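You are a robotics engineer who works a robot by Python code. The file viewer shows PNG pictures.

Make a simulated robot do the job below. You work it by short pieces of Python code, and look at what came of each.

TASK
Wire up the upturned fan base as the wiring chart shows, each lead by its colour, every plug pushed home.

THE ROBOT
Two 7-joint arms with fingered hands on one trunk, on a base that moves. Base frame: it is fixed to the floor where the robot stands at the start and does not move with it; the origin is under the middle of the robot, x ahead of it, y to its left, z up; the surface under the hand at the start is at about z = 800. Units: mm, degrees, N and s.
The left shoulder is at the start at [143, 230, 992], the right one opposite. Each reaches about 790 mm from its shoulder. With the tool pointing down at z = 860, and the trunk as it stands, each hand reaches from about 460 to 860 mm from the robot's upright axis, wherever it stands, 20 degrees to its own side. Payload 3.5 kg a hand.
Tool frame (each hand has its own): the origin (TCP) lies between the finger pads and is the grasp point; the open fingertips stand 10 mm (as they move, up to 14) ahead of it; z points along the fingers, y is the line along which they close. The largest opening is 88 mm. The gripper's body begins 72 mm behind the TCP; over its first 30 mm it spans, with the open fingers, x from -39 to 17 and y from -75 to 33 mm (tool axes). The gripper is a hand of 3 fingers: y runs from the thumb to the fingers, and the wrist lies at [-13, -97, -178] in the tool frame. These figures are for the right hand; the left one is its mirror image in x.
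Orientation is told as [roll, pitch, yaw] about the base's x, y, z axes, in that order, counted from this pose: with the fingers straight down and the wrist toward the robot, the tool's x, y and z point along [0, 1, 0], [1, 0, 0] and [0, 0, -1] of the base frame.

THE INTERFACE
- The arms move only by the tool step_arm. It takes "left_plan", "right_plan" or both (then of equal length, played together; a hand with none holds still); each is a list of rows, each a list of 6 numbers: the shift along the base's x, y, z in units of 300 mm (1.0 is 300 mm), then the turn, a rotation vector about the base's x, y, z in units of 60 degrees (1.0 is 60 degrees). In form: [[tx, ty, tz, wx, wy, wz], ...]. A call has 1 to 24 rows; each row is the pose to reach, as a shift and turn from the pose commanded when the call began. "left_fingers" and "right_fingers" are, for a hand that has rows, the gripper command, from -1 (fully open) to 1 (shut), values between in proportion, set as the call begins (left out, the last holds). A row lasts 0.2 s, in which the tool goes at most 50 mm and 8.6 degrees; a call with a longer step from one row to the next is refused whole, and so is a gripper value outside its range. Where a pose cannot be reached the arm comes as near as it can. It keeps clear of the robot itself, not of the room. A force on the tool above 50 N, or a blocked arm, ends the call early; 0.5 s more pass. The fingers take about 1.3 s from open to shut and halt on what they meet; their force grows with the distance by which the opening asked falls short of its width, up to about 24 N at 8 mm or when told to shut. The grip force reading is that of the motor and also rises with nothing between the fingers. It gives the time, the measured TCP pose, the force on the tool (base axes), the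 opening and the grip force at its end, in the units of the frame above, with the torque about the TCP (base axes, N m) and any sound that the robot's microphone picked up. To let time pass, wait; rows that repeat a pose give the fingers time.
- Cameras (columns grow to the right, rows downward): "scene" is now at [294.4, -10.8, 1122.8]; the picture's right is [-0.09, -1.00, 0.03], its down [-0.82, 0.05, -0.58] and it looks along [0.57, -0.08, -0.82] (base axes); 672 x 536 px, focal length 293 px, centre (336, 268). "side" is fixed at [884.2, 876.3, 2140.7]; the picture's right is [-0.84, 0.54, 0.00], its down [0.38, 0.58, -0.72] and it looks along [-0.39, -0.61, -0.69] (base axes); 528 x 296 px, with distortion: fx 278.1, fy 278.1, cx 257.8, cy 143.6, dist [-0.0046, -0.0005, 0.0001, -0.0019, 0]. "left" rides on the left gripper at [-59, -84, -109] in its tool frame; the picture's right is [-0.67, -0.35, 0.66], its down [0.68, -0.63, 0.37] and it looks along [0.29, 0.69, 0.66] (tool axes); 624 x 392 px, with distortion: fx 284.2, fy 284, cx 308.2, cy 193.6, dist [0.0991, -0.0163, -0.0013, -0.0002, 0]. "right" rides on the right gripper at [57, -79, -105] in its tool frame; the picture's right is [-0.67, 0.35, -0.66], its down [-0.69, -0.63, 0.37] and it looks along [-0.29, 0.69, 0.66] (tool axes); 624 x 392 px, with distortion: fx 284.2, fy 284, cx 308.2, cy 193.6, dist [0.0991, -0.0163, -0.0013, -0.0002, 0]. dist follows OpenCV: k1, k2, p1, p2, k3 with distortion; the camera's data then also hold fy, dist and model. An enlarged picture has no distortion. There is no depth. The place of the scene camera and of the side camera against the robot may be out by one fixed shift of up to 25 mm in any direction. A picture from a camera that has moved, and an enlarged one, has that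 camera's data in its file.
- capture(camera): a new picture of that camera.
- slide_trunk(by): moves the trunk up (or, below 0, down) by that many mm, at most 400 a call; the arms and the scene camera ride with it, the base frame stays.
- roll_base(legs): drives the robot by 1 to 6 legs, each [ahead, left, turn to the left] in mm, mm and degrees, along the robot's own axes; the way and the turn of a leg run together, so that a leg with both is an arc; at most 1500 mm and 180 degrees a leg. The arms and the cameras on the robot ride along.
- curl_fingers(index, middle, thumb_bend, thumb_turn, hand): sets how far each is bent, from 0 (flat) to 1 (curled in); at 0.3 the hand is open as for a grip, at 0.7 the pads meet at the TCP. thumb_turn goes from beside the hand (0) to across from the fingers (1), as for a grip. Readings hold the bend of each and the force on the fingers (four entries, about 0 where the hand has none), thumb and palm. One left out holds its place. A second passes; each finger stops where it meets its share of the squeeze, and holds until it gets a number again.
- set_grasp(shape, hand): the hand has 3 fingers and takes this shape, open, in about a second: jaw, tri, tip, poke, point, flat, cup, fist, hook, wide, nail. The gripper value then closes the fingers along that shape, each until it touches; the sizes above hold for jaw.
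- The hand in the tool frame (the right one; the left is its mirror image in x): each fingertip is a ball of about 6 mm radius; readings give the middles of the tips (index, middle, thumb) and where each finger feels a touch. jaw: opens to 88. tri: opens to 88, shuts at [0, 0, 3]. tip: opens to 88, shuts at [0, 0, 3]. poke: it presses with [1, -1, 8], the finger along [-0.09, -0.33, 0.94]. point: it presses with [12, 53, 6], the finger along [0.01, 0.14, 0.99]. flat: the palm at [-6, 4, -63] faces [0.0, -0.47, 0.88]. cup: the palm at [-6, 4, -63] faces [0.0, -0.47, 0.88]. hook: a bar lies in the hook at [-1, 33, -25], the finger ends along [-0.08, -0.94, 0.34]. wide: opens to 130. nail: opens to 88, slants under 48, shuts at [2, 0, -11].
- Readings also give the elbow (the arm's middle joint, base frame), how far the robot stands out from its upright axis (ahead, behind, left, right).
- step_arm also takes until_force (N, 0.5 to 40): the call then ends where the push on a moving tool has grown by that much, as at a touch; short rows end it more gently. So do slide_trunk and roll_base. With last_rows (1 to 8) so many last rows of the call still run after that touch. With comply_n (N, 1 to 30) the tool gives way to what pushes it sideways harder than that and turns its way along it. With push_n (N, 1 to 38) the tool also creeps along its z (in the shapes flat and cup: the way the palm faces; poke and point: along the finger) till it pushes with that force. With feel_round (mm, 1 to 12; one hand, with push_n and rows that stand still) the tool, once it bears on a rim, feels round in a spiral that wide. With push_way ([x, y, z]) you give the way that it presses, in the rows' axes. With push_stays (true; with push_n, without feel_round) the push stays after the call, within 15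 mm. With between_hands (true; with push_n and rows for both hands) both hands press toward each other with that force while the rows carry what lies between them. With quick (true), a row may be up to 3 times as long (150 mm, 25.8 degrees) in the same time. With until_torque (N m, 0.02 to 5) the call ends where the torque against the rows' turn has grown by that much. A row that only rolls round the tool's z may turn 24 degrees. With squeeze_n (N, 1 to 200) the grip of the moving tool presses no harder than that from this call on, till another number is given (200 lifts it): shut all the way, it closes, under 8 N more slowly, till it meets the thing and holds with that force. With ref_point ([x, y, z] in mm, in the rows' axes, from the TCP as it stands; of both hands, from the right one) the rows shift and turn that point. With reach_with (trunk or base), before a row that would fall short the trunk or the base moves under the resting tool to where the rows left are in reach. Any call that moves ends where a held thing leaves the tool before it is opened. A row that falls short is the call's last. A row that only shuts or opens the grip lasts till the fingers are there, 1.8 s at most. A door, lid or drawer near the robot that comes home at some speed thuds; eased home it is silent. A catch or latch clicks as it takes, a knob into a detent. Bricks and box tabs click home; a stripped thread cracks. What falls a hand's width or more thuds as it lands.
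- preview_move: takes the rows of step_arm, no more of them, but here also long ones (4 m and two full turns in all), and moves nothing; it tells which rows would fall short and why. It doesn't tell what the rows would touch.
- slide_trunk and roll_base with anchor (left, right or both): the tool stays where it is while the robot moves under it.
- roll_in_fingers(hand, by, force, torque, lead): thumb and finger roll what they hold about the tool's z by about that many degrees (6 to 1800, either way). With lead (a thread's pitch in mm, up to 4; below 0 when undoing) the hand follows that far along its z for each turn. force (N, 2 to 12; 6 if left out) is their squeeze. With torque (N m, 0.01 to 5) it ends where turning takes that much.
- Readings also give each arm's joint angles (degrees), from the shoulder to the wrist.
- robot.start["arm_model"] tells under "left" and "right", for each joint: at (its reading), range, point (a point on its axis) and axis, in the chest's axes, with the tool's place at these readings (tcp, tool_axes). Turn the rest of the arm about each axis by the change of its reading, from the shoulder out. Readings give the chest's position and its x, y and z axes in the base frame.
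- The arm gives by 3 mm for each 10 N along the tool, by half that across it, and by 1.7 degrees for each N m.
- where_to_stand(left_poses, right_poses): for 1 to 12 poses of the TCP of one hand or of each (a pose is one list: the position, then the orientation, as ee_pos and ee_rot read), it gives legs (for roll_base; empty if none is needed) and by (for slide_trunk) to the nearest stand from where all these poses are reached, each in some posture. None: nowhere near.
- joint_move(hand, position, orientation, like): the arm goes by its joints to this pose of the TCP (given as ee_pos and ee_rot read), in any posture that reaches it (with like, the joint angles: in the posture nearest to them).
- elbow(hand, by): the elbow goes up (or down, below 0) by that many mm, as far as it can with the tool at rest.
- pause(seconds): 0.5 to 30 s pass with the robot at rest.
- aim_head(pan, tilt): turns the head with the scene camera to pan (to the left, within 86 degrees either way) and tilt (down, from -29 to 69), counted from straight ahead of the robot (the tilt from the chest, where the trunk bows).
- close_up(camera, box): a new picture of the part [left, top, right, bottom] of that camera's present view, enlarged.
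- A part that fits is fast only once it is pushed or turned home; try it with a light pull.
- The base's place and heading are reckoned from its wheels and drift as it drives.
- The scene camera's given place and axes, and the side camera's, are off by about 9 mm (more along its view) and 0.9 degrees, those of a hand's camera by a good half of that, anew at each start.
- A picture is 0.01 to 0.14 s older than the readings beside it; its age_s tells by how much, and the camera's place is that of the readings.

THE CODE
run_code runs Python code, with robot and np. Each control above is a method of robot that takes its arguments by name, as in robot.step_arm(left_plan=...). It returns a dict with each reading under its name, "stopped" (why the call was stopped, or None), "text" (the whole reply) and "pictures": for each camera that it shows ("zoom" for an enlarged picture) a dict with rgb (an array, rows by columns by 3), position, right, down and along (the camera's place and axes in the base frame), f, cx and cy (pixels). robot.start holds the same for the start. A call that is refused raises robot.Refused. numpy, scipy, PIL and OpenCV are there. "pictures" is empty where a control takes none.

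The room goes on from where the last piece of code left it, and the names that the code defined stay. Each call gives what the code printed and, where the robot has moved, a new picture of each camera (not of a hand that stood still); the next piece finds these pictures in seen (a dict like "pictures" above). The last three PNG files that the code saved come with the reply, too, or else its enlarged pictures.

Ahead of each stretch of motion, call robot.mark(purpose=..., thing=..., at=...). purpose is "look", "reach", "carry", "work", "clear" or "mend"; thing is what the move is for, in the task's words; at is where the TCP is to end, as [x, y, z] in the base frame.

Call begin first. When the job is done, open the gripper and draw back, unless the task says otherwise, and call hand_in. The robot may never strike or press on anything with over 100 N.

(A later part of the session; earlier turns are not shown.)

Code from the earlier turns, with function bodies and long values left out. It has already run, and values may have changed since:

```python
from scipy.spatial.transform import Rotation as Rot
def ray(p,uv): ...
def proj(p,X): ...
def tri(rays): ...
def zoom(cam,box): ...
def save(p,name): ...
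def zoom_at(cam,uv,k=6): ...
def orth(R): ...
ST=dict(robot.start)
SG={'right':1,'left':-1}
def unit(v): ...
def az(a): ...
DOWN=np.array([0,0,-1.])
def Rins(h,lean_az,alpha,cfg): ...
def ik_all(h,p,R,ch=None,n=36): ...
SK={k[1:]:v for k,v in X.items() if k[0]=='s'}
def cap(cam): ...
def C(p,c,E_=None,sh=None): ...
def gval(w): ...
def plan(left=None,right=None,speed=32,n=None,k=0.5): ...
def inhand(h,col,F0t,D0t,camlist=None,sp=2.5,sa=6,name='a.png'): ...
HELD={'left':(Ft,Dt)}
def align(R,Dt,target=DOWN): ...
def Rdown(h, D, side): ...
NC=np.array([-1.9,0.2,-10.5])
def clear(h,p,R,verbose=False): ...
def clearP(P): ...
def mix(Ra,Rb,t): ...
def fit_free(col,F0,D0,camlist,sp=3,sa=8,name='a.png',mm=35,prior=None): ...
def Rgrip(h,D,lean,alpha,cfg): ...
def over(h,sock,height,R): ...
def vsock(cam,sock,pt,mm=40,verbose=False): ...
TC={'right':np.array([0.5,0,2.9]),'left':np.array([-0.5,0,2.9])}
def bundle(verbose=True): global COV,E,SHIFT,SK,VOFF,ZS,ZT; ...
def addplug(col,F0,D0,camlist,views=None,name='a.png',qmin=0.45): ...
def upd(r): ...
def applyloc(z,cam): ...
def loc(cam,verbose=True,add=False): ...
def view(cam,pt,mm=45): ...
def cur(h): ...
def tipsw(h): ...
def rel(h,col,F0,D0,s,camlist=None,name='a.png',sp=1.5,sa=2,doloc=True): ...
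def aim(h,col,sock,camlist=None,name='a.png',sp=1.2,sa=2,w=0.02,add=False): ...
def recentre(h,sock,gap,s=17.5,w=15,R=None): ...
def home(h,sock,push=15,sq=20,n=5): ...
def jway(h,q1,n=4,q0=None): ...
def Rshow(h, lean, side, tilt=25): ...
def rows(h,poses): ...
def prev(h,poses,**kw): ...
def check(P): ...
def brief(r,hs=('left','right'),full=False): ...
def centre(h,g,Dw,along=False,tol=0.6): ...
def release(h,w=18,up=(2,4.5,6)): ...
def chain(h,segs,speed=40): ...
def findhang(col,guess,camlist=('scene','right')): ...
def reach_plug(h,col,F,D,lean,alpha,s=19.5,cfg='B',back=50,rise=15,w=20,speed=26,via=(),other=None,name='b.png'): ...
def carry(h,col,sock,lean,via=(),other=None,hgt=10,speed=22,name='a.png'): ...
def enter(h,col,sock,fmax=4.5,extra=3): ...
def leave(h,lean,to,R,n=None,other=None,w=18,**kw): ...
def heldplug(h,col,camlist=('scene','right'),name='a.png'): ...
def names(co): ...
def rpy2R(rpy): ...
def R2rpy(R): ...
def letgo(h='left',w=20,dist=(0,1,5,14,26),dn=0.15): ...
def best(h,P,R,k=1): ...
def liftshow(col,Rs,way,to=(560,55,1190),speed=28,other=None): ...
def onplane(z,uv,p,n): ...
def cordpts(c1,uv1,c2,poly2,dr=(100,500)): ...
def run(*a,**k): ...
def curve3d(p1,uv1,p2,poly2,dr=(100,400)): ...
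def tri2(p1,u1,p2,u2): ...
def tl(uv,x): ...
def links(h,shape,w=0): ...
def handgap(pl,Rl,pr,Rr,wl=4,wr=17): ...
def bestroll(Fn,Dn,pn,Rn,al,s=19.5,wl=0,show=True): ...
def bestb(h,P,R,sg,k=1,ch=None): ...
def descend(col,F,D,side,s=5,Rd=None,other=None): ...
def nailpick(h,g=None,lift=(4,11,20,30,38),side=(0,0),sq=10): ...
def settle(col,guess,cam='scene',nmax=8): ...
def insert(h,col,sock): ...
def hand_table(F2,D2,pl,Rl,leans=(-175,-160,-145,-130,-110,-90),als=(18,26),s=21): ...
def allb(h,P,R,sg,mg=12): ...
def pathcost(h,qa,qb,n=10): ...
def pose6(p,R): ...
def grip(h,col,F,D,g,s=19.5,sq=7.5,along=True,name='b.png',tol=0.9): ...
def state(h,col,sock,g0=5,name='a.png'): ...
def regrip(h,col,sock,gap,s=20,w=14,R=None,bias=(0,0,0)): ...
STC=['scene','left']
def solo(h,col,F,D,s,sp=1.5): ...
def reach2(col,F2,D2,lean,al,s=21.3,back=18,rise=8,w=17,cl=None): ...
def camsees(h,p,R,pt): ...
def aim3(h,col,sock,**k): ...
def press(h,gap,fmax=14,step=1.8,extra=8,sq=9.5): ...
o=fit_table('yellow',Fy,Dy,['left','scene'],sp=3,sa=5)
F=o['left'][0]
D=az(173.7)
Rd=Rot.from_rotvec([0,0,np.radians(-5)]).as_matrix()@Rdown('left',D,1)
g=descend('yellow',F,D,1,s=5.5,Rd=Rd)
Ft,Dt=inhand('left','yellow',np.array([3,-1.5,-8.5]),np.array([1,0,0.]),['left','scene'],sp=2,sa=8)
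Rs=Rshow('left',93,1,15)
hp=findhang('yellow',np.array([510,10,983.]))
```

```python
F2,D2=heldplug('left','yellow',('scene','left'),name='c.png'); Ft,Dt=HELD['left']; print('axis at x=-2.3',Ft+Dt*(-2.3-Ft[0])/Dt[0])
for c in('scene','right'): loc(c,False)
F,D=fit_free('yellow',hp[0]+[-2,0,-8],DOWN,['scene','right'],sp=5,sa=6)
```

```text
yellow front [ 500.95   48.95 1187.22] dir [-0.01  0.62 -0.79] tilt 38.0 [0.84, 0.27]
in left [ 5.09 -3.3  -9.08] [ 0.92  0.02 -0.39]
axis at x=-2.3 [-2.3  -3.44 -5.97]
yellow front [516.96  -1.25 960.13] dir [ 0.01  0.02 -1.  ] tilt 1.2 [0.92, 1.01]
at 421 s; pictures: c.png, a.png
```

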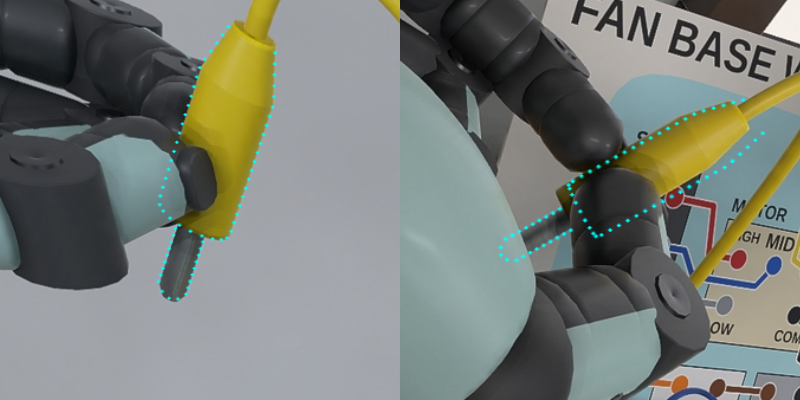

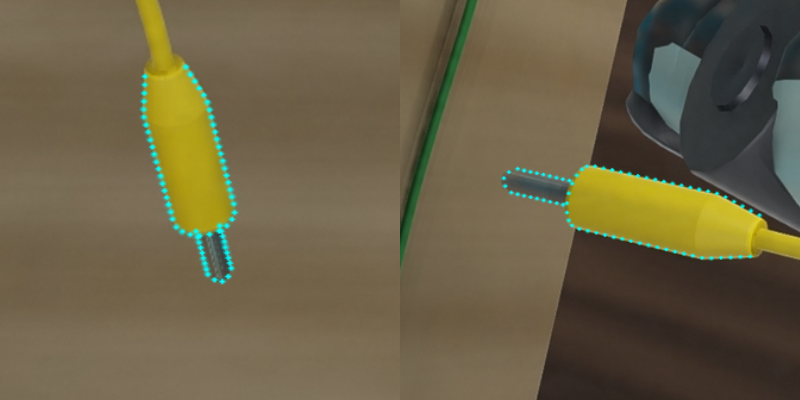

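```python
Rg=Rgrip('right',D,-120,33,'B'); Pg=F-19*D-Rg@TC['right']
robot.mark(purpose='reach',thing='yellow lead',at=[float(v) for v in Pg])
P_=plan(right=[(Pg+az(-120)*50+[0,0,25],Rg),(Pg,Rg)],speed=26,k=0.9); P_['left']=[cur('left')]*len(P_['right'])
r=run(P_,rf=gval(20),lf=1,squeeze_n=5)
F,D,g=rel('right','yellow',F,D,19,name='b.png',sp=2.5,sa=3)
```

```text
t=424.0 R: pos [515.9, -0.9, 981.5] F [-0.1, -0.3, 0.5] T [-0.05, 0.0, -0.04] w 21.2 gf 0.1 tips [-0.5, 15.9, 3.0] [0.3, -16.2, 2.4] ff [0.0, 0.0, 0.1, 0.0] q [99, 30, -70, 72, -70, 75, 50]
 L: pos [505.0, 39.7, 1189.2] F [-0.8, -0.1, 0.0] T [0.0, 0.0, 0.03] w 1.6 gf 5.5 tips [-2.5, 5.0, -9.7] [-2.2, -10.7, -10.9] ff [4.0, 0.0, 4.0, 0.0] q [78, 96, -48, 122, 116, -22, 85]
  >> left_touch: [[-0.1, 1.9, -5.7], -, [-0.1, -5.5, -6.8]]
 loc right 1 sockets: shift [ 0.53  0.14 -0.09] turn [ 0.   -0.01 -0.  ]
 loc scene 6 sockets: shift [ 0.12  0.07 -0.33] turn [ 0.03  0.08 -0.01]
grip point in tool [4.31 1.8  7.45] dir [0.54 0.   0.84] q [0.91, 0.57] world front [515.33   1.13 953.84] dir [ 0.01  0.02 -1.  ]
at 424 s; pictures: scene, right, side, b.png
```

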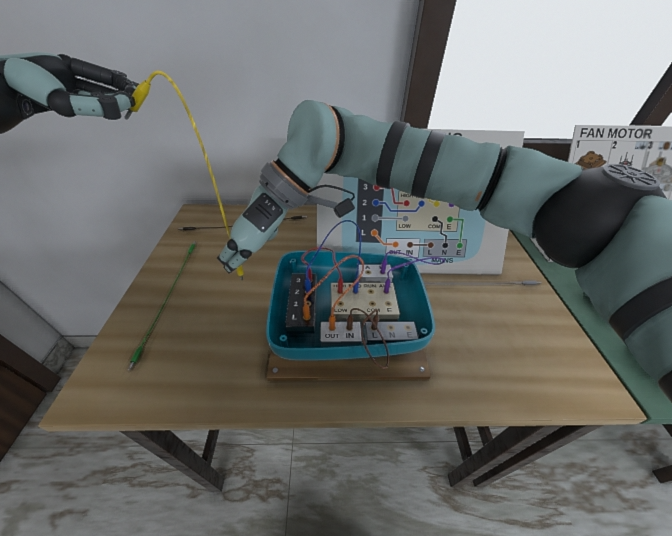

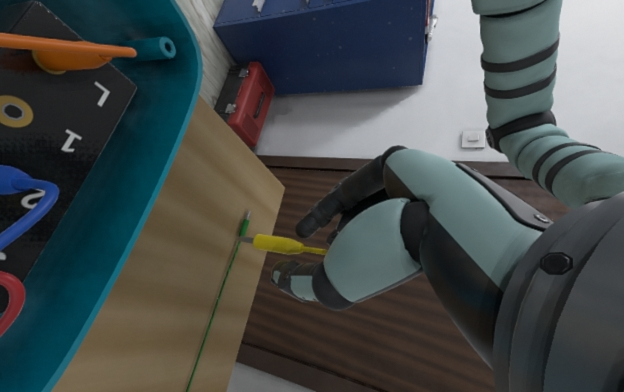

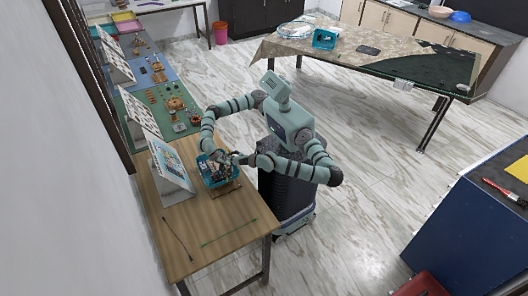

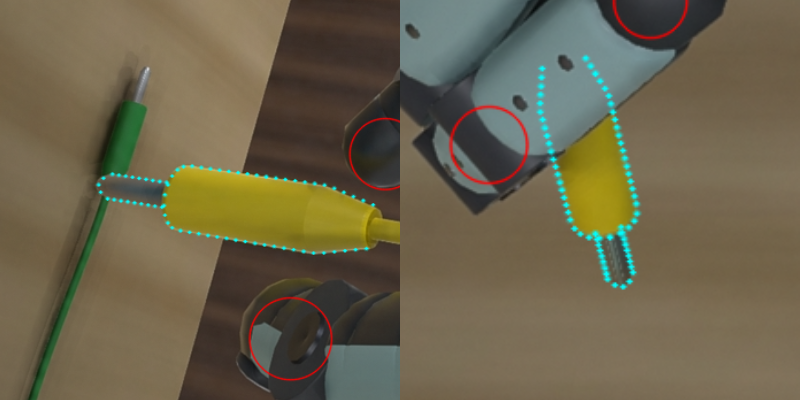

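```python
F,D,g=grip('right','yellow',F,D,g,s=19)
F2,D2=heldplug('left','yellow',('scene','left'),name='c.png'); Ft,Dt=HELD['left']; print('axis at x=-2.3',Ft+Dt*(-2.3-Ft[0])/Dt[0])
```

```text
loc right 1 sockets: shift [0.36 0.28 0.01] turn [ 0.01 -0.01 -0.  ]
 loc scene 6 sockets: shift [ 0.12  0.06 -0.33] turn [ 0.03  0.08 -0.01]
grip point in tool [-0.13 -1.02  1.93] dir [ 0.54 -0.01  0.84] q [0.94, 0.43] world front [514.01   0.6  954.39] dir [ 0.01  0.02 -1.  ]
t=426.2 R: pos [511.9, -0.4, 975.1] F [-0.2, 0.2, 0.0] T [-0.02, -0.01, -0.01] w 0.0 gf 8.0 tips [1.0, 7.7, 3.8] [0.3, -7.7, 2.6] ff [8.4, 0.1, 8.4, 0.1] q [98, 30, -71, 73, -70, 74, 51]
  >> left_touch: [[0.0, 2.8, -6.0], -, [-0.2, -6.0, -6.6]] | right_mean force: [0.01, 0.08, 0.15] | right_touch: [[1.7, 4.6, 3.6], -, [1.0, -4.0, 3.2]]
 loc right 1 sockets: shift [ 0.38  0.26 -0.  ] turn [ 0.   -0.01 -0.  ]
 loc scene 6 sockets: shift [ 0.13  0.09 -0.33] turn [ 0.03  0.07 -0.01]
grip point in tool [ 0.5  -0.29  2.53] dir [ 0.54 -0.11  0.83] q [0.81, 0.45] world front [515.04  -0.15 953.86] dir [ 0.1  -0.04 -0.99]
axis at z=2.9: [ 0.74 -0.34  2.9 ] s = 18.6
yellow front [ 502.96   50.05 1187.39] dir [ 0.    0.74 -0.68] tilt 47.5 [0.87, 0.32]
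in left [ 4.74 -1.83 -9.03] [ 0.85  0.04 -0.53]
axis at x=-2.3 [-2.3  -2.13 -4.6 ]
at 426 s; pictures: scene, right, side, b.png, c.png
```

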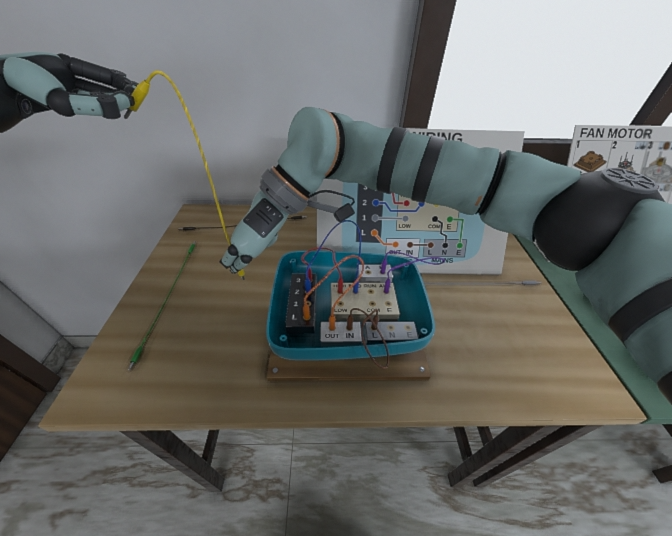

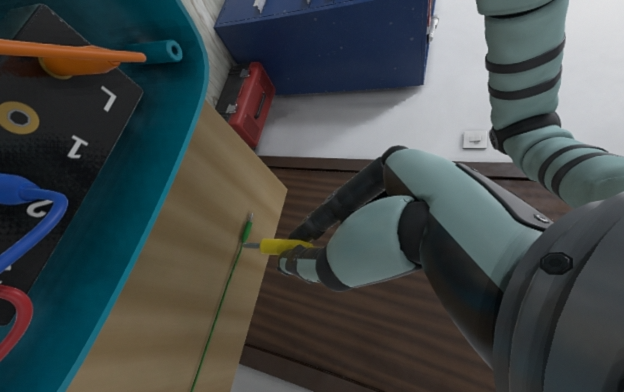

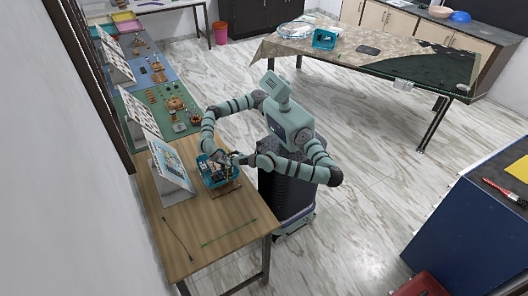

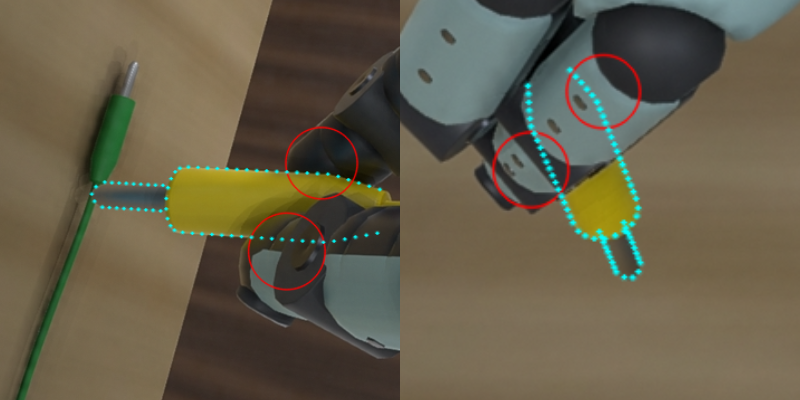

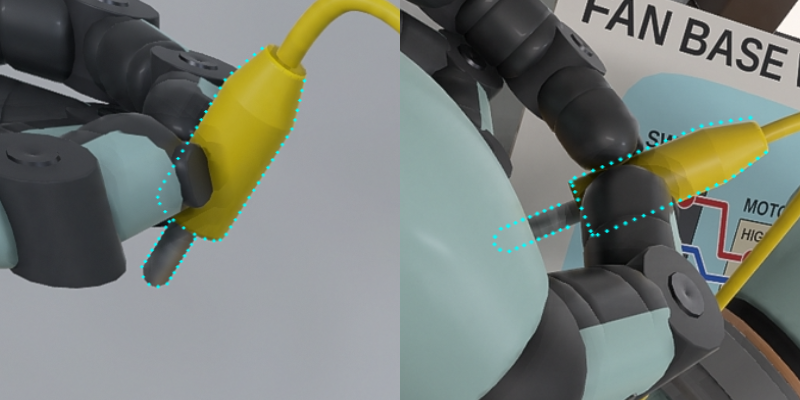

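```python
zs1=applyloc(C(zoom('scene',[280,205,440,333]),'scene'),'scene'); zl1=C(zoom('left',[230,280,430,392]),'left'); zd1=C(zoom_at('side',proj(C(cap('side'),'side'),[540,-170,950])[0],6),'side')
save(zs1,'a.png'); save(zl1,'b.png'); save(zd1,'c.png')
```

```text
at 426 s; pictures: a.png, b.png, c.png
```

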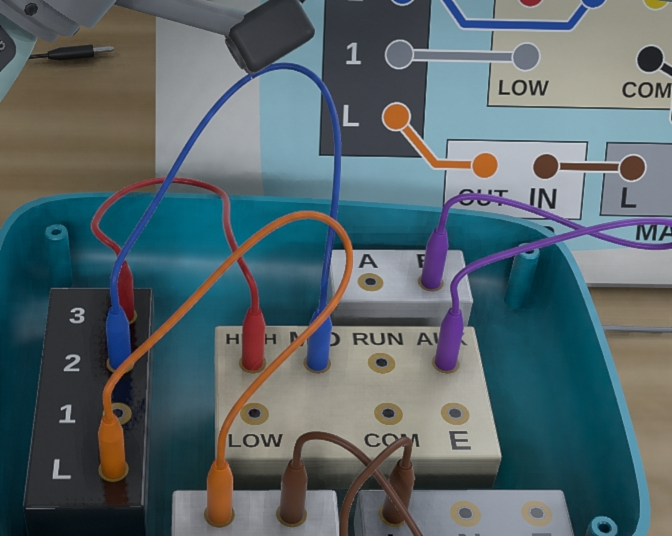

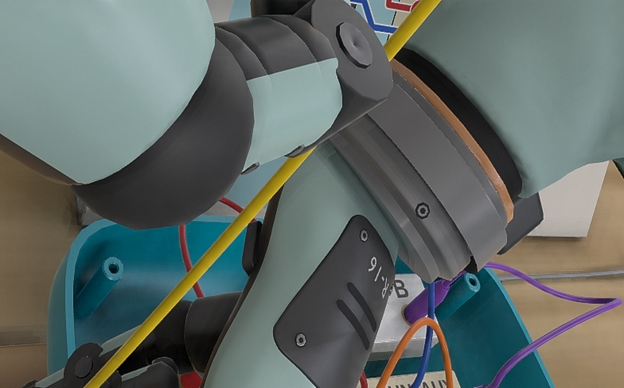

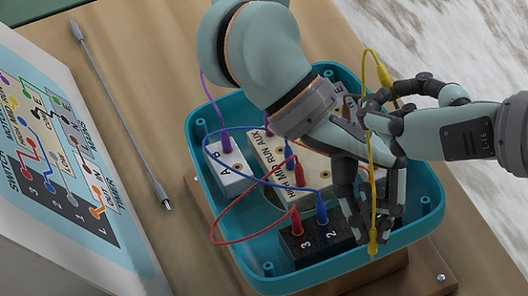

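```python
print(curve3d(zs1,[(120,270),(160,190),(200,125),(245,80),(285,66),(320,85),(337,140),(333,220),(325,300)],zd1,[(319,193),(305,190),(280,188),(255,181),(230,170),(212,157),(207,146),(215,137),(235,131),(260,131),(280,135),(287,145)],(350,560)))
print(curve3d(zs1,[(270,228),(305,214),(335,225),(349,260),(335,300)],zl1,[(385,380),(405,340),(420,322),(432,320),(443,335),(450,370)],(350,560)))
```

```text
[[ 527.09 -101.16  945.29    0.11]
 [ 558.39 -117.8   957.54    0.3 ]
 [ 580.84 -134.88  971.47    0.03]
 [ 563.41 -150.49 1005.34    0.1 ]
 [ 585.94 -168.38  995.05    0.81]
 [ 584.27 -182.51  986.64    5.94]
 [ 569.44 -188.45  970.56    0.05]
 [ 535.46 -183.02  958.99    0.2 ]
 [ 553.21 -186.84  896.28    0.04]]
[[ 523.91 -157.32  966.89    0.09]
 [ 530.93 -171.21  966.79    0.14]
 [ 534.5  -183.79  957.23    0.06]
 [ 537.2  -191.48  935.47    0.14]
 [ 529.33 -185.88  921.1     0.45]]
at 426 s; pictures: none, as the robot has not moved
```

```python
def carry(h,col,sock,lean,via=(),other=None,hgt=10,speed=22,name='a.png',rise=40,cl=None,**kw_):
    Ft,Dt=HELD[h]; alpha=abs(np.degrees(np.arctan2(Dt[0],Dt[2]))); cfg='B' if Dt[0]*SG[h]>0 else 'A'
    Ri=align(Rins(h,lean,alpha,cfg),Dt); Ph=over(h,sock,hgt,Ri); R=cur(h)[1]
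    robot.mark(purpose='carry',thing=col+' lead to '+sock,at=[float(v) for v in over(h,sock,-14,Ri)])
    kw={h:[(v,mix(R,Ri,(i+1)/len(via))) for i,v in enumerate(via)]+[(Ph+[0,0,rise],Ri),(Ph,Ri)]}; kw.update(other or {})
    P=plan(**kw,speed=speed,k=0.8)
    if len(P)==2:
        gp=min(hgap(a,b) for a,b in zip(P['left'],P['right'])); print('hand gap',gp); assert gp>12
    r=run(P,**kw_)
    return aim(h,col,sock,camlist=cl,sp=1.5,sa=4,name=name)
def hgap(a,b): return handgap(*a,*b)
Rs=Rshow('left',93,1,-2); print(bestb('left',[520,-80,1050],Rs,-1))
T,Dd=carry('right','yellow','A',-120,via=[(515,-55,1040),(552,-195,1052)],other={'left':[((510,15,1150),Rs),((520,-80,1050),Rs)]},speed=22,rise=60,cl=['right','scene','left'])
```

```text
[([79, 69, -80, 120, -41, -30, -129], 24)]
hand gap 109.71106647145311
t=428.3 L: pos [508.5, 4.2, 1141.1] F [-0.4, -0.2, 0.2] T [0.02, -0.03, -0.05] w 0.1 gf 4.0 tips [-3.4, 3.1, -10.9] [-1.4, -7.1, -12.0] ff [0.1, 0.0, 0.0, 0.0] q [52, 79, -31, 125, 57, -12, 129]
 R: pos [528.7, -110.6, 1048.0] F [-0.5, -0.4, 0.0] T [-0.03, -0.01, 0.01] w 0.0 gf 8.1 tips [1.0, 7.7, 3.8] [0.3, -7.7, 2.6] ff [8.5, 0.0, 8.4, 0.0] q [99, 45, -67, 74, -66, 91, 41]
  >> right_touch: [[1.4, 5.2, 4.0], -, [-0.5, -4.2, 3.5]] | stopped in row 9 (left hand): the held thing left the tool; the commanded pose is now the measured one
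Traceback (most recent call last):
  File "code233", line 13, in <module>
    T,Dd=carry('right','yellow','A',-120,via=[(515,-55,1040),(552,-195,1052)],other={'left':[((510,15,1150),Rs),((520,-80,1050),Rs)]},speed=22,rise=60,cl=['right','scene','left'])
         ~~~~~^^^^^^^^^^^^^^^^^^^^^^^^^^^^^^^^^^^^^^^^^^^^^^^^^^^^^^^^^^^^^^^^^^^^^^^^^^^^^^^^^^^^^^^^^^^^^^^^^^^^^^^^^^^^^^^^^^^^^^^^^^^^^^^^^^^^^^^^^^^^^^^^^^^^^^^^^^^^^^^^^^^^^
  File "code233", line 9, in carry
    r=run(P,**kw_)
  File "code134", line 5, in run
    if r['stopped'] and 'left the tool' in str(r['stopped']): raise RuntimeError('held thing left the tool')
                                                              ^^^^^^^^^^^^^^^^^^^^^^^^^^^^^^^^^^^^^^^^^^^^^^
RuntimeError: held thing left the tool
at 429 s; pictures: scene, right, left, side
```

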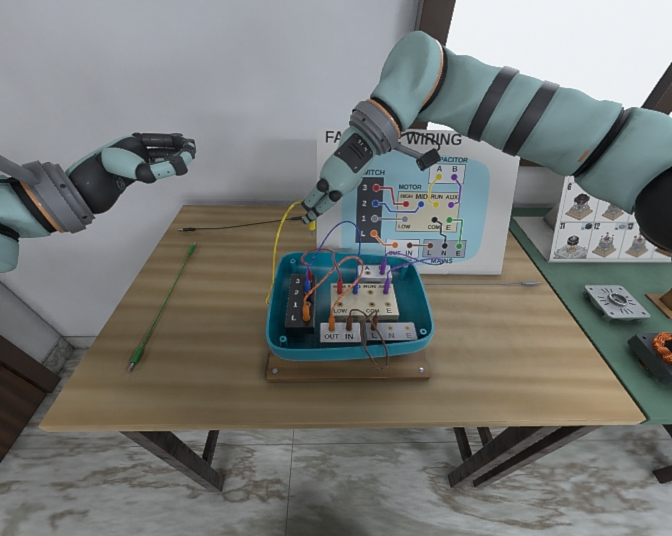

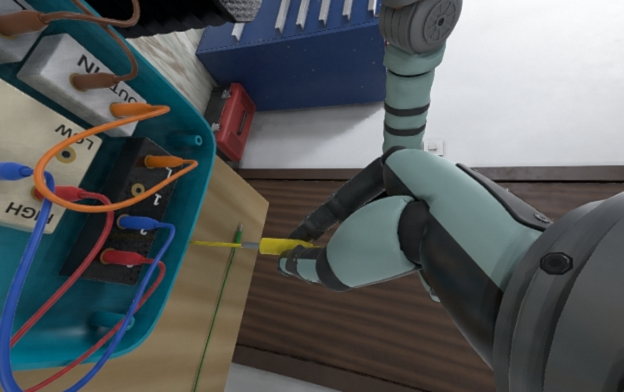

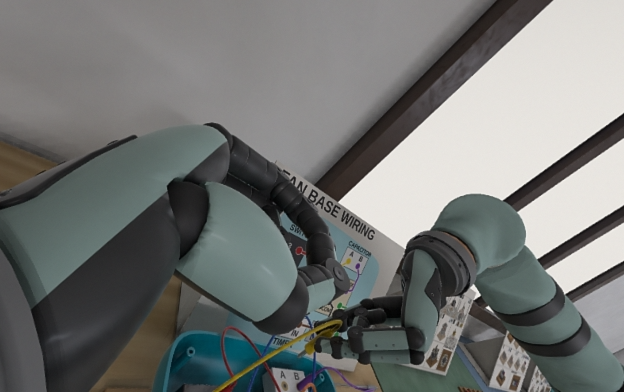

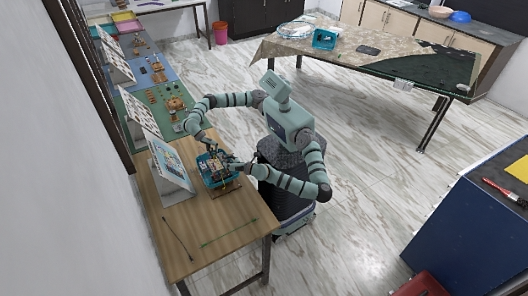

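```python
HELD.pop('left',None); p0,Ra=cur('right')
print(ST['left_elbow'],ST['right_joint angles'])
for P_ in([510,-15,1150],[500,-15,1170]): print('right',P_,best('right',P_,Ra))
for lean in(70,80,93):
    Rq=Rins('left',lean,95,'A')
    for P_ in([505,25,925],[520,-80,1050]):
        so=[o for o in ik_all('left',P_,Rq,None,24) if o[0][5]<0 and o[0][4]>0 and o[0][6]>0 and o[2][1]>60 and o[2][2]>860]
        print(lean,P_,clear('left',P_,Rq),[(int(o[2][2]),np.round(o[0][[2,4,5,6]]).astype(int).tolist()) for o in sorted(so,key=lambda o:o[2][2])])
save(zoom('scene',[230,180,390,340]),'a.png')
```

```text
[221.0, 392.3, 1082.4] [99.3, 45.3, -67.0, 74.2, -65.9, 91.1, 40.8]
right [510, -15, 1150] [([110, 31, -59, 59, -74, 99, 48], 54)]
right [500, -15, 1170] [([112, 32, -59, 60, -72, 99, 50], 55)]
70 [505, 25, 925] (44.5, 'table', 'wrist') [(864, [2, 137, -80, 37]), (871, [51, 125, -141, 70]), (888, [-10, 147, -69, 27]), (920, [-22, 160, -60, 15])]
70 [520, -80, 1050] (104.1, 'plugs', 'finger') [(869, [11, 109, -89, 67]), (875, [1, 112, -74, 63]), (877, [22, 106, -104, 71]), (894, [-9, 117, -60, 57]), (925, [-19, 126, -46, 48]), (966, [-31, 141, -35, 34])]
80 [505, 25, 925] (44.5, 'table', 'wrist') [(887, [-12, 142, -51, 21]), (923, [-24, 159, -42, 5])]
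80 [520, -80, 1050] (106.9, 'plugs', 'finger') [(865, [-3, 98, -60, 67]), (889, [-12, 101, -45, 64]), (926, [-22, 106, -30, 59]), (972, [-34, 121, -16, 45])]
93 [505, 25, 925] (44.5, 'table', 'wrist') [(861, [-6, 120, -38, 29]), (894, [-16, 137, -26, 13])]
93 [520, -80, 1050] (104.1, 'rim', 'ring') [(861, [-10, 71, -45, 83]), (892, [-18, 63, -31, 93]), (936, [-29, 45, -20, 114]), (988, [-42, 2, -15, 162])]
at 429 s; pictures: a.png
```

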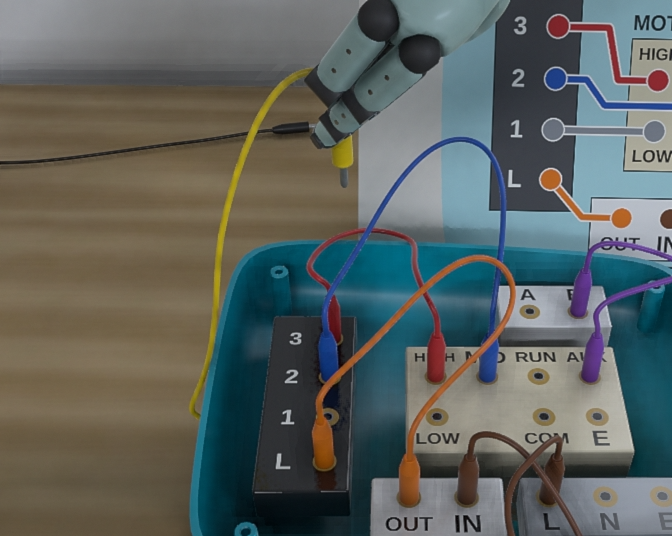

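```python
CH0=(np.array([86.5,-111.7,977.5]),orth(np.array([[0.9277,0,-0.3733],[0,1,0],[0.3733,0,0.9277]]).T))
def bestc(h,P,R,sg,ch):
    so=[o for o in ik_all(h,P,R,ch,24) if o[0][5]*sg>0 and o[0][2]<8 and (o[2][1]-ch[0][1])*-SG[h]>200 and o[2][2]>880]
    return [(int(o[2][2]),np.round(o[0]).astype(int).tolist()) for o in sorted(so,key=lambda o:o[2][2])[:3]]
for P_ in([520,-15,1160],[520,-15,1130]): print('right',P_,bestc('right',P_,Ra,1,CH0))
for lean in(80,93):
    Rq=Rins('left',lean,92,'A')
    for P_ in([535,25,925],[535,-80,1050]): print(lean,P_,bestc('left',P_,Rq,-1,CH0))
Rst=Rshow('left',80,1,20); print(check({'left':chain('left',[[((520,90,1080),Rst),((535,100,960),Rst)]])}))
```

```text
right [520, -15, 1160] [(1148, [140, 31, -62, 44, -71, 114, 48]), (1166, [145, 33, -77, 44, -56, 110, 45]), (1183, [151, 34, -93, 44, -41, 108, 40])]
right [520, -15, 1130] [(1108, [130, 31, -47, 54, -85, 113, 55]), (1131, [136, 34, -62, 54, -69, 106, 53]), (1155, [142, 37, -77, 54, -53, 102, 49])]
80 [535, 25, 925] [(996, [70, 90, -63, 118, -127, -29, -44]), (1052, [115, 90, -114, 118, -104, -41, -56])]
80 [535, -80, 1050] [(922, [68, 66, -27, 123, 85, -25, 106]), (983, [81, 76, -45, 123, 75, -9, 115]), (1046, [105, 83, -74, 123, -64, -7, -100])]
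93 [535, 25, 925] [(889, [29, 74, -14, 129, 82, -4, 84]), (952, [41, 86, -32, 129, -81, -12, -104]), (1015, [77, 94, -74, 129, -76, -28, -95])]
93 [535, -80, 1050] [(936, [71, 69, -31, 132, 43, -36, 154]), (1068, [116, 84, -84, 132, -3, -29, -146]), (1130, [147, 81, -120, 132, -22, -35, -116])]
every row is in reach
at 429 s; pictures: scene, side
```

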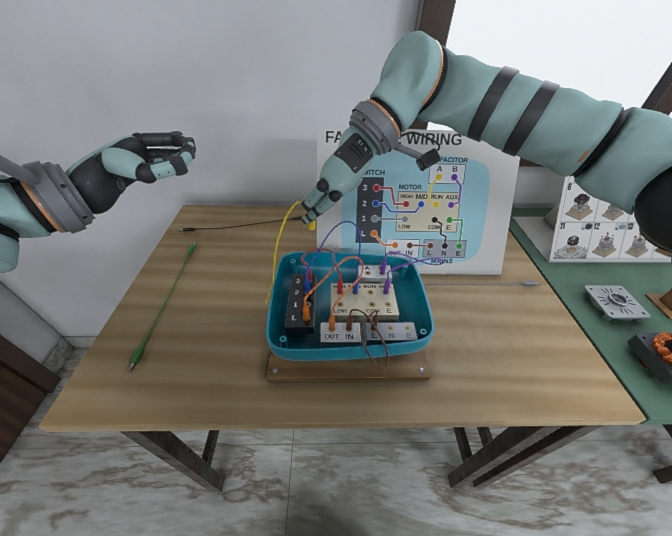

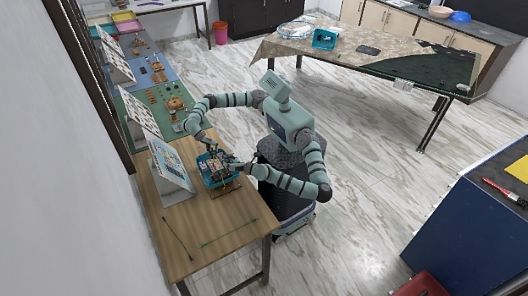

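```python
Rq=Rins('left',78,86,'A'); pl,Rl=cur('left'); PR=np.array([505,-10,1185.])
print(best('right',PR,Ra))
robot.mark(purpose='mend',thing='yellow lead',at=[520.,30.,965.])
P_=plan(right=[((515,-40,1075),Ra),((508,-10,1130),Ra),(PR,Ra)],left=[((515,85,1110),mix(Rl,Rq,0.7)),((528,115,1030),Rq),((530,110,975),Rq)],speed=24,k=0.8)
print(check(P_),min(hgap(a,b) for a,b in zip(P_['left'],P_['right'])))
r=run(P_,lf=gval(20)); print(ST['left_elbow'])
settle('yellow',np.array([520,25,975.]))
hp=findhang('yellow',np.array([520,25,975.]),('scene','left')); print(hp)
```

```text
[([114, 29, -59, 54, -74, 103, 48], 52)]
every row is in reach 116.37025789116251
t=432.4 L: pos [531.2, 109.6, 973.9] F [-0.2, -0.1, 0.4] T [-0.01, -0.02, 0.01] w 20.0 gf 0.1 tips [-2.1, 15.9, -10.3] [-2.2, -16.1, -11.2] ff [0.1, 0.0, 0.0, 0.0] q [71, 83, -85, 94, 16, 52, 125]
 R: pos [505.9, -10.2, 1184.7] F [0.0, -0.1, 0.4] T [0.0, -0.03, 0.0] w 0.0 gf 7.3 tips [1.0, 7.7, 3.8] [0.3, -7.7, 2.6] ff [8.4, 0.0, 8.5, 0.1] q [118, 31, -66, 56, -65, 98, 48]
  >> right_touch: [[1.7, 4.3, 4.3], -, [0.7, -3.6, 3.2]]
[228.6, 387.5, 1114.9]
[231. 273.] [4.71 1.61]
[229. 274.] [0. 0.]
  scene expected [222.02 263.42] found [228.88 273.58]
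  left expected [406.   264.15] found [421.17 289.2 ]
(array([504.08,  13.74, 968.75]), [np.float64(0.20004218715130428), np.float64(0.20004218715169225)])
at 435 s; pictures: scene, right, left, side
```

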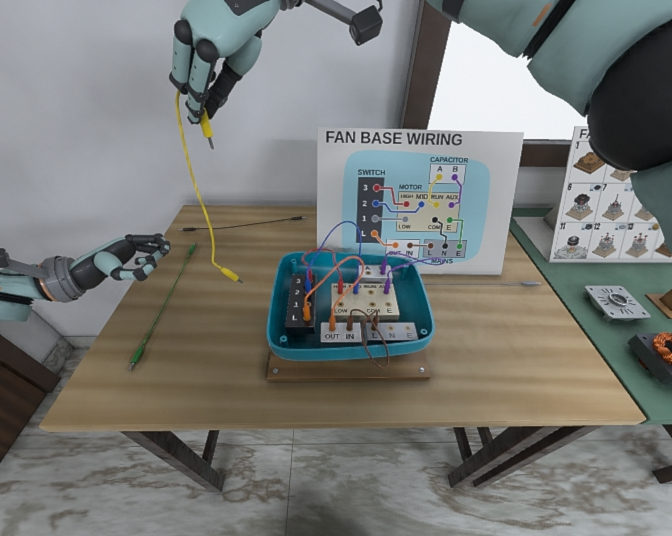

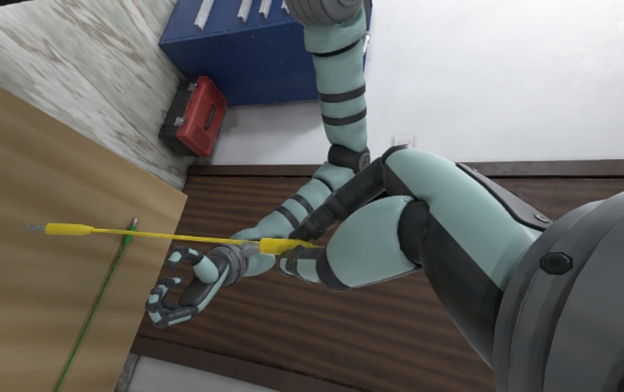

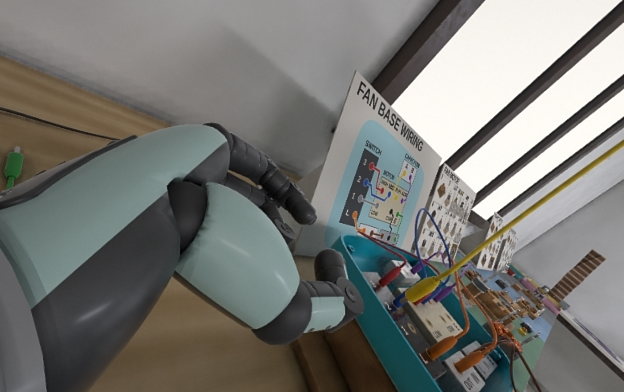

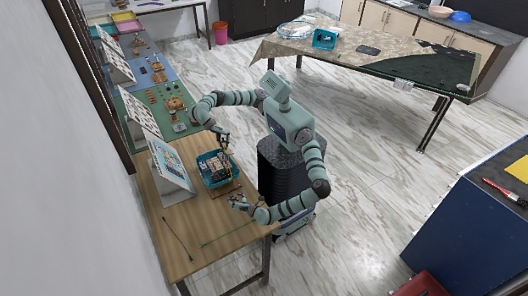

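```python
names=['go','plan','run','check','prev','chain','jway','mix','align','upd','brief','cur','tcp','toolR','tipsw','R2rpy','az','Rins','Rgrip','Rdown','Rshow','best','bestb','bestc','ik_all','clear','clearP','handgap','hgap','bestroll','cap','zoom','zoom_at','view','loc','applyloc','proj','onz','ray','tri','tri2','cordpts','curve3d','save','circ','overlay','fit_plug','fit_table','fit_free','inhand','rel','aim','over','seated','state','centre','camsees','pose6','descend','nailpick','liftshow','settle','findhang','reach_plug','grip','carry','insert','enter','press','regrip','aim3','heldplug','hand_table','release','reach2','letgo']
ps={c:cap(c) for c in ['scene','left','right','side']}
from PIL import Image
Image.fromarray(ps['scene']['rgb']).save('a.png'); Image.fromarray(np.vstack([ps['left']['rgb'],ps['right']['rgb']])).save('b.png'); Image.fromarray(ps['side']['rgb']).resize((1056,592)).save('c.png')
print(cur('left'),cur('right'),hp,STC)
```

```text
(array([531.3, 109.5, 973.8]), array([[ 0.01,  0.98, -0.21],
       [ 0.07, -0.21, -0.97],
       [-1.  , -0.01, -0.07]])) (array([ 506. ,  -10.1, 1182.5]), array([[-0.45, -0.86,  0.22],
       [-0.7 ,  0.5 ,  0.51],
       [-0.55,  0.07, -0.83]])) (array([504.08,  13.74, 968.75]), [np.float64(0.20004218715130428), np.float64(0.20004218715169225)]) ['scene', 'left']
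at 435 s; pictures: a.png, b.png, c.png
```

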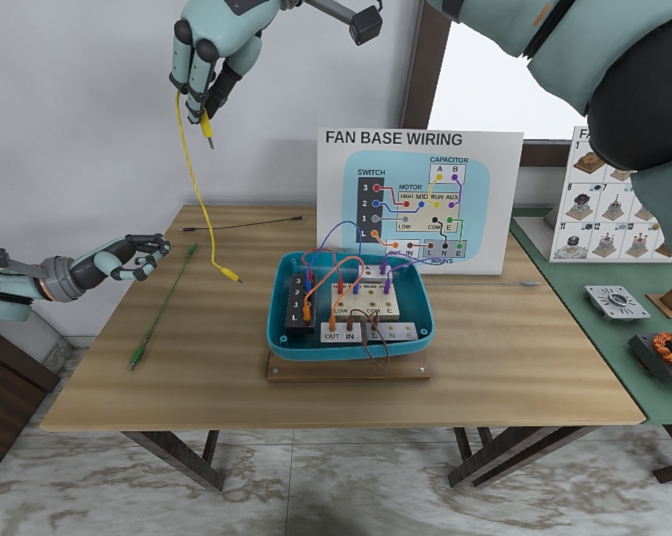

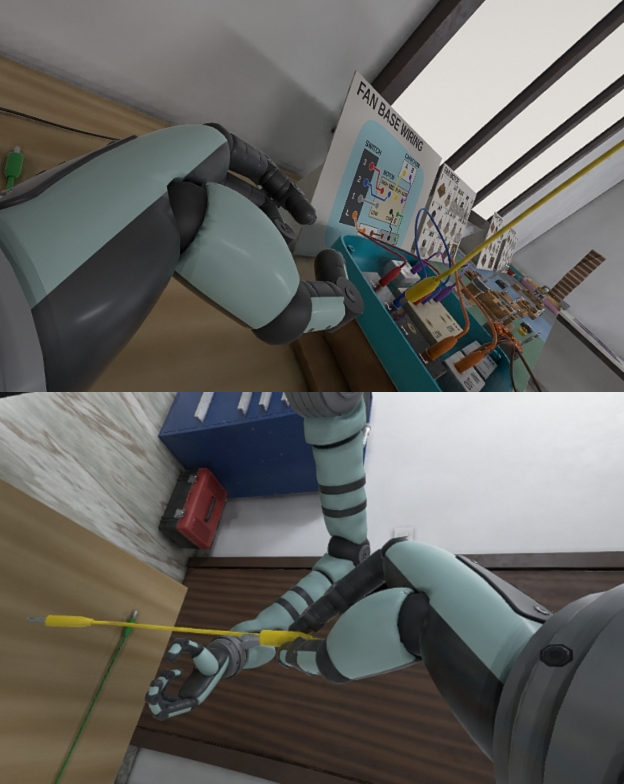

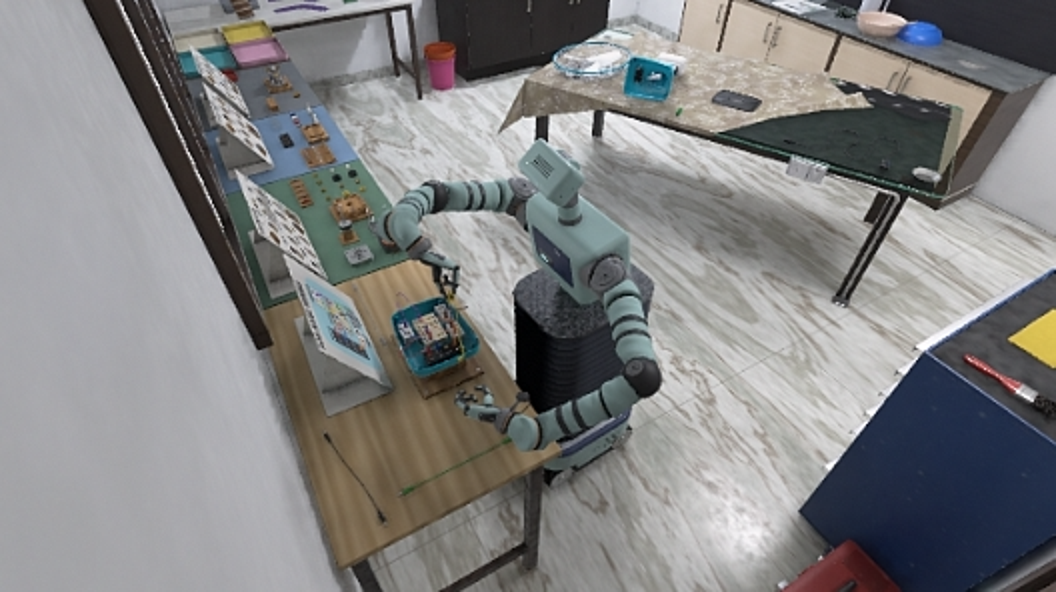

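```python
for c in ['scene','left','right']: loc(c)
pS,pL,pR=[applyloc(C(cap(c),c),c) for c in ['scene','left','right']]
tip=tri([ray(pS,np.array([242,282.])),ray(pR,np.array([28,228.]))]); tail=tri([ray(pS,np.array([221,270.])),ray(pR,np.array([93,230.]))])
print(tip,tail)
D0=unit(tip[0]-tail[0]); F0=tip[0]-14*D0
print(F0,D0)
Fh,Dh=fit_free('yellow',F0,D0,['scene','left','right'],sp=4,sa=10)
Fh,Dh=fit_free('yellow',Fh,Dh,['scene','left','right'],sp=1.5,sa=4)
```

```text
loc scene 6 sockets: shift [ 0.14  0.07 -0.33] turn [ 0.03  0.07 -0.01]
 loc left no sockets
 loc right no sockets
(array([506.4 ,  -0.96, 946.14]), [np.float64(0.8976846447483626), np.float64(0.8976846447484126)]) (array([500.17,  21.69, 980.02]), [np.float64(0.3091034376700793), np.float64(0.3091034376701118)])
[504.28   6.73 957.65] [ 0.15 -0.55 -0.82]
yellow front [504.29   5.33 956.58] dir [ 0.13 -0.49 -0.86] tilt 30.7 [0.77, 0.12, 1.01]
yellow front [504.29   5.31 956.6 ] dir [ 0.13 -0.49 -0.86] tilt 30.6 [0.77, 0.12, 1.01]
at 435 s; pictures: a.png
```

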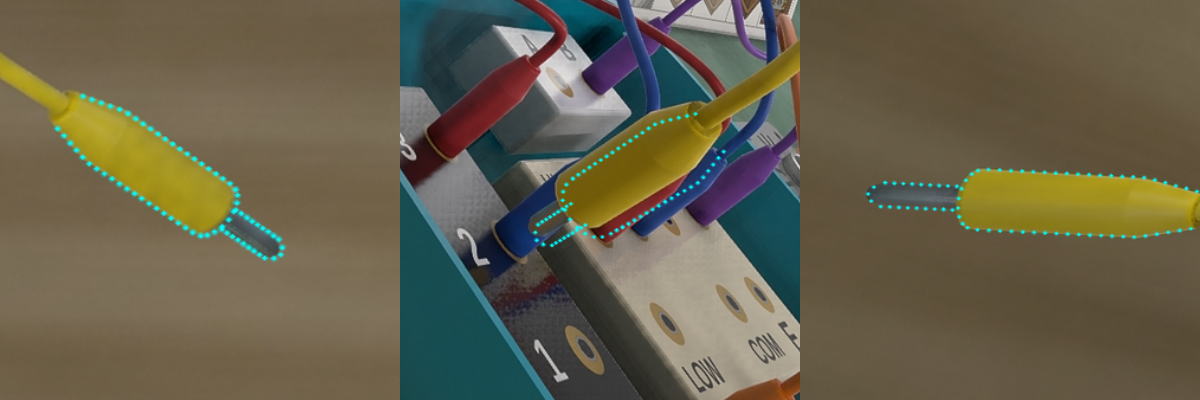

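```python
print(NC,TC, ST['left_fingertips'],ST['left_joint angles'])
for al in (90,80,70):
  for lean in (60,75,90,105,125,145):
    Rg=Rgrip('left',Dh,lean,al,'A'); Pg=Fh-5.5*Dh-Rg@np.array([-2.2,-0.8,-10.5])
    print(al,lean,'z',Rg[:,2],clear('left',Pg,Rg),bestb('left',Pg,Rg,1),bestb('left',Pg,Rg,-1))
```

```text
[ -1.9   0.2 -10.5] {'right': array([ 0.2, -0.8,  2.9]), 'left': array([-0.5,  0. ,  2.9])} [[-2.1, 15.9, -10.3], [6.9, -3.4, -40.2], [-2.2, -16.1, -11.2]] [71.1, 82.8, -84.9, 93.8, 16.3, 52.4, 124.6]
90 60 z [-0.59 -0.74  0.34] (3.0, 'table', 'wrist') [([61, 49, -74, 68, 1, 94, 103], 66)] [([70, 50, -92, 68, -106, -101, -25], 55)]
90 75 z [-0.35 -0.83  0.43] (-2.0, 'table', 'wrist') [([49, 52, -63, 83, 14, 72, 105], 61)] [([60, 55, -81, 83, -109, -80, -41], 55)]
90 90 z [-0.07 -0.87  0.49] (0.4, 'table', 'wrist') [([28, 46, -39, 97, 17, 45, 110], 47)] [([50, 58, -73, 97, -99, -65, -63], 47)]
90 105 z [ 0.23 -0.83  0.51] (11.5, 'table', 'wrist') [([32, 53, -53, 109, 66, 48, 64], 35)] [([32, 53, -53, 109, -89, -48, -91], 35)]
90 125 z [ 0.58 -0.66  0.47] (37.7, 'table', 'wrist') [([52, 55, -79, 120, 94, 89, 23], 24)] [([52, 55, -79, 120, -33, -89, -105], 24)]
90 145 z [ 0.84 -0.41  0.36] (29.0, 'rim', 'ring') [([75, 47, -97, 124, 97, 138, -2], 20)] [([75, 47, -97, 124, 22, -138, -77], 20)]
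80 60 z [-0.56 -0.81  0.18] (28.2, 'table', 'wrist') [([63, 54, -76, 73, 2, 85, 102], 70)] [([74, 54, -95, 73, -112, -91, -35], 52)]
80 75 z [-0.32 -0.91  0.27] (23.1, 'table', 'wrist') [([49, 57, -63, 88, 14, 62, 105], 56)] [([62, 60, -82, 88, -113, -70, -49], 51)]
80 90 z [-0.05 -0.94  0.33] (25.6, 'table', 'wrist') [([27, 50, -37, 101, 15, 35, 113], 43)] [([37, 58, -53, 101, -121, -43, -64], 43)]
80 105 z [ 0.24 -0.9   0.35] (36.7, 'table', 'wrist') [([31, 57, -50, 113, 78, 37, 56], 31)] [([31, 57, -50, 113, -83, -37, -105], 31)]
80 125 z [ 0.6  -0.74  0.31] (58.3, 'rim', 'thumb') [([53, 60, -78, 125, 106, 82, 17], 19)] [([53, 60, -78, 125, -28, -82, -117], 19)]
80 145 z [ 0.84 -0.49  0.21] (44.7, 'rim', 'ring') [([78, 51, -97, 129, 112, 128, -1], 15)] [([78, 51, -97, 129, 24, -128, -89], 15)]
70 60 z [-0.51 -0.86  0.02] (54.8, 'table', 'wrist') [([65, 59, -78, 79, 4, 75, 101], 65)] [([78, 59, -98, 79, -116, -81, -44], 48)]
70 75 z [-0.29 -0.95  0.11] (50.1, 'table', 'wrist') [([51, 62, -63, 93, 15, 52, 105], 51)] [([66, 65, -85, 93, -117, -60, -57], 47)]
70 90 z [-0.02 -0.99  0.16] (52.9, 'table', 'wrist') [([27, 54, -35, 106, 10, 24, 120], 38)] [([38, 62, -52, 106, -123, -32, -71], 38)]
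70 105 z [ 0.26 -0.95  0.18] (64.1, 'table', 'wrist') [([31, 61, -47, 118, 96, 29, 40], 26)] [([31, 61, -47, 118, -70, -29, -125], 26)]
70 125 z [ 0.59 -0.79  0.14] (63.2, 'rim', 'thumb') [([55, 64, -76, 129, 119, 75, 9], 15)] [([55, 64, -76, 129, -19, -75, -129], 15)]
70 145 z [ 0.83 -0.56  0.04] (60.7, 'rim', 'ring') [([80, 56, -95, 133, 127, 118, -1], 11)] [([80, 56, -95, 133, 27, -118, -101], 11)]
at 435 s; pictures: none, as the robot has not moved
```

```python
NA=np.array([-2.2,-0.3,-11.2])
Rg=Rgrip('left',Dh,76,81,'A'); Pg=Fh-5.8*Dh-Rg@NA
P_=plan(left=[(Pg-Rg[:,2]*35,Rg),(Pg,Rg)],speed=18,k=0.9)
print(len(P_['left']),clearP(P_),check(P_))
robot.mark(purpose='mend',thing='yellow lead: take its hanging plug again',at=[float(v) for v in Pg])
r=run(P_)
F,D,g=rel('left','yellow',Fh,Dh,5.8,camlist=['left'],name='b.png',sp=2,sa=2)
F,D,g=rel('left','yellow',Fh,Dh,5.8,camlist=['left','scene','right'],name='c.png',sp=2,sa=2)
```

```text
10 {'left': (15.3, 'table', 'wrist')} every row is in reach
t=437.3 L: pos [500.2, -2.2, 962.9] F [0.3, 0.3, 0.3] T [-0.02, -0.01, -0.04] w 20.0 gf 0.0 tips [-2.1, 15.9, -10.3] [-2.2, -16.1, -11.2] ff [0.1, 0.1, 0.0, 0.2] q [57, 61, -73, 93, 27, 63, 96]
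  >> right_touch: [[0.9, 5.3, 3.8], -, [-0.5, -3.7, 3.1]]
 loc left no sockets
grip point in tool [ 0.96  4.16 -7.3 ] dir [0.98 0.03 0.19] q [0.8] world front [507.36   0.01 956.19] dir [ 0.15 -0.53 -0.83]
 loc left no sockets
 loc scene 6 sockets: shift [ 0.1   0.08 -0.31] turn [ 0.03  0.07 -0.01]
 loc right no sockets
grip point in tool [ -2.8   -1.08 -12.97] dir [ 0.99 -0.01  0.15] q [0.38, 0.75, 1.05] world front [503.39   7.97 956.33] dir [ 0.12 -0.48 -0.87]
at 437 s; pictures: scene, left, side, b.png, c.png
```

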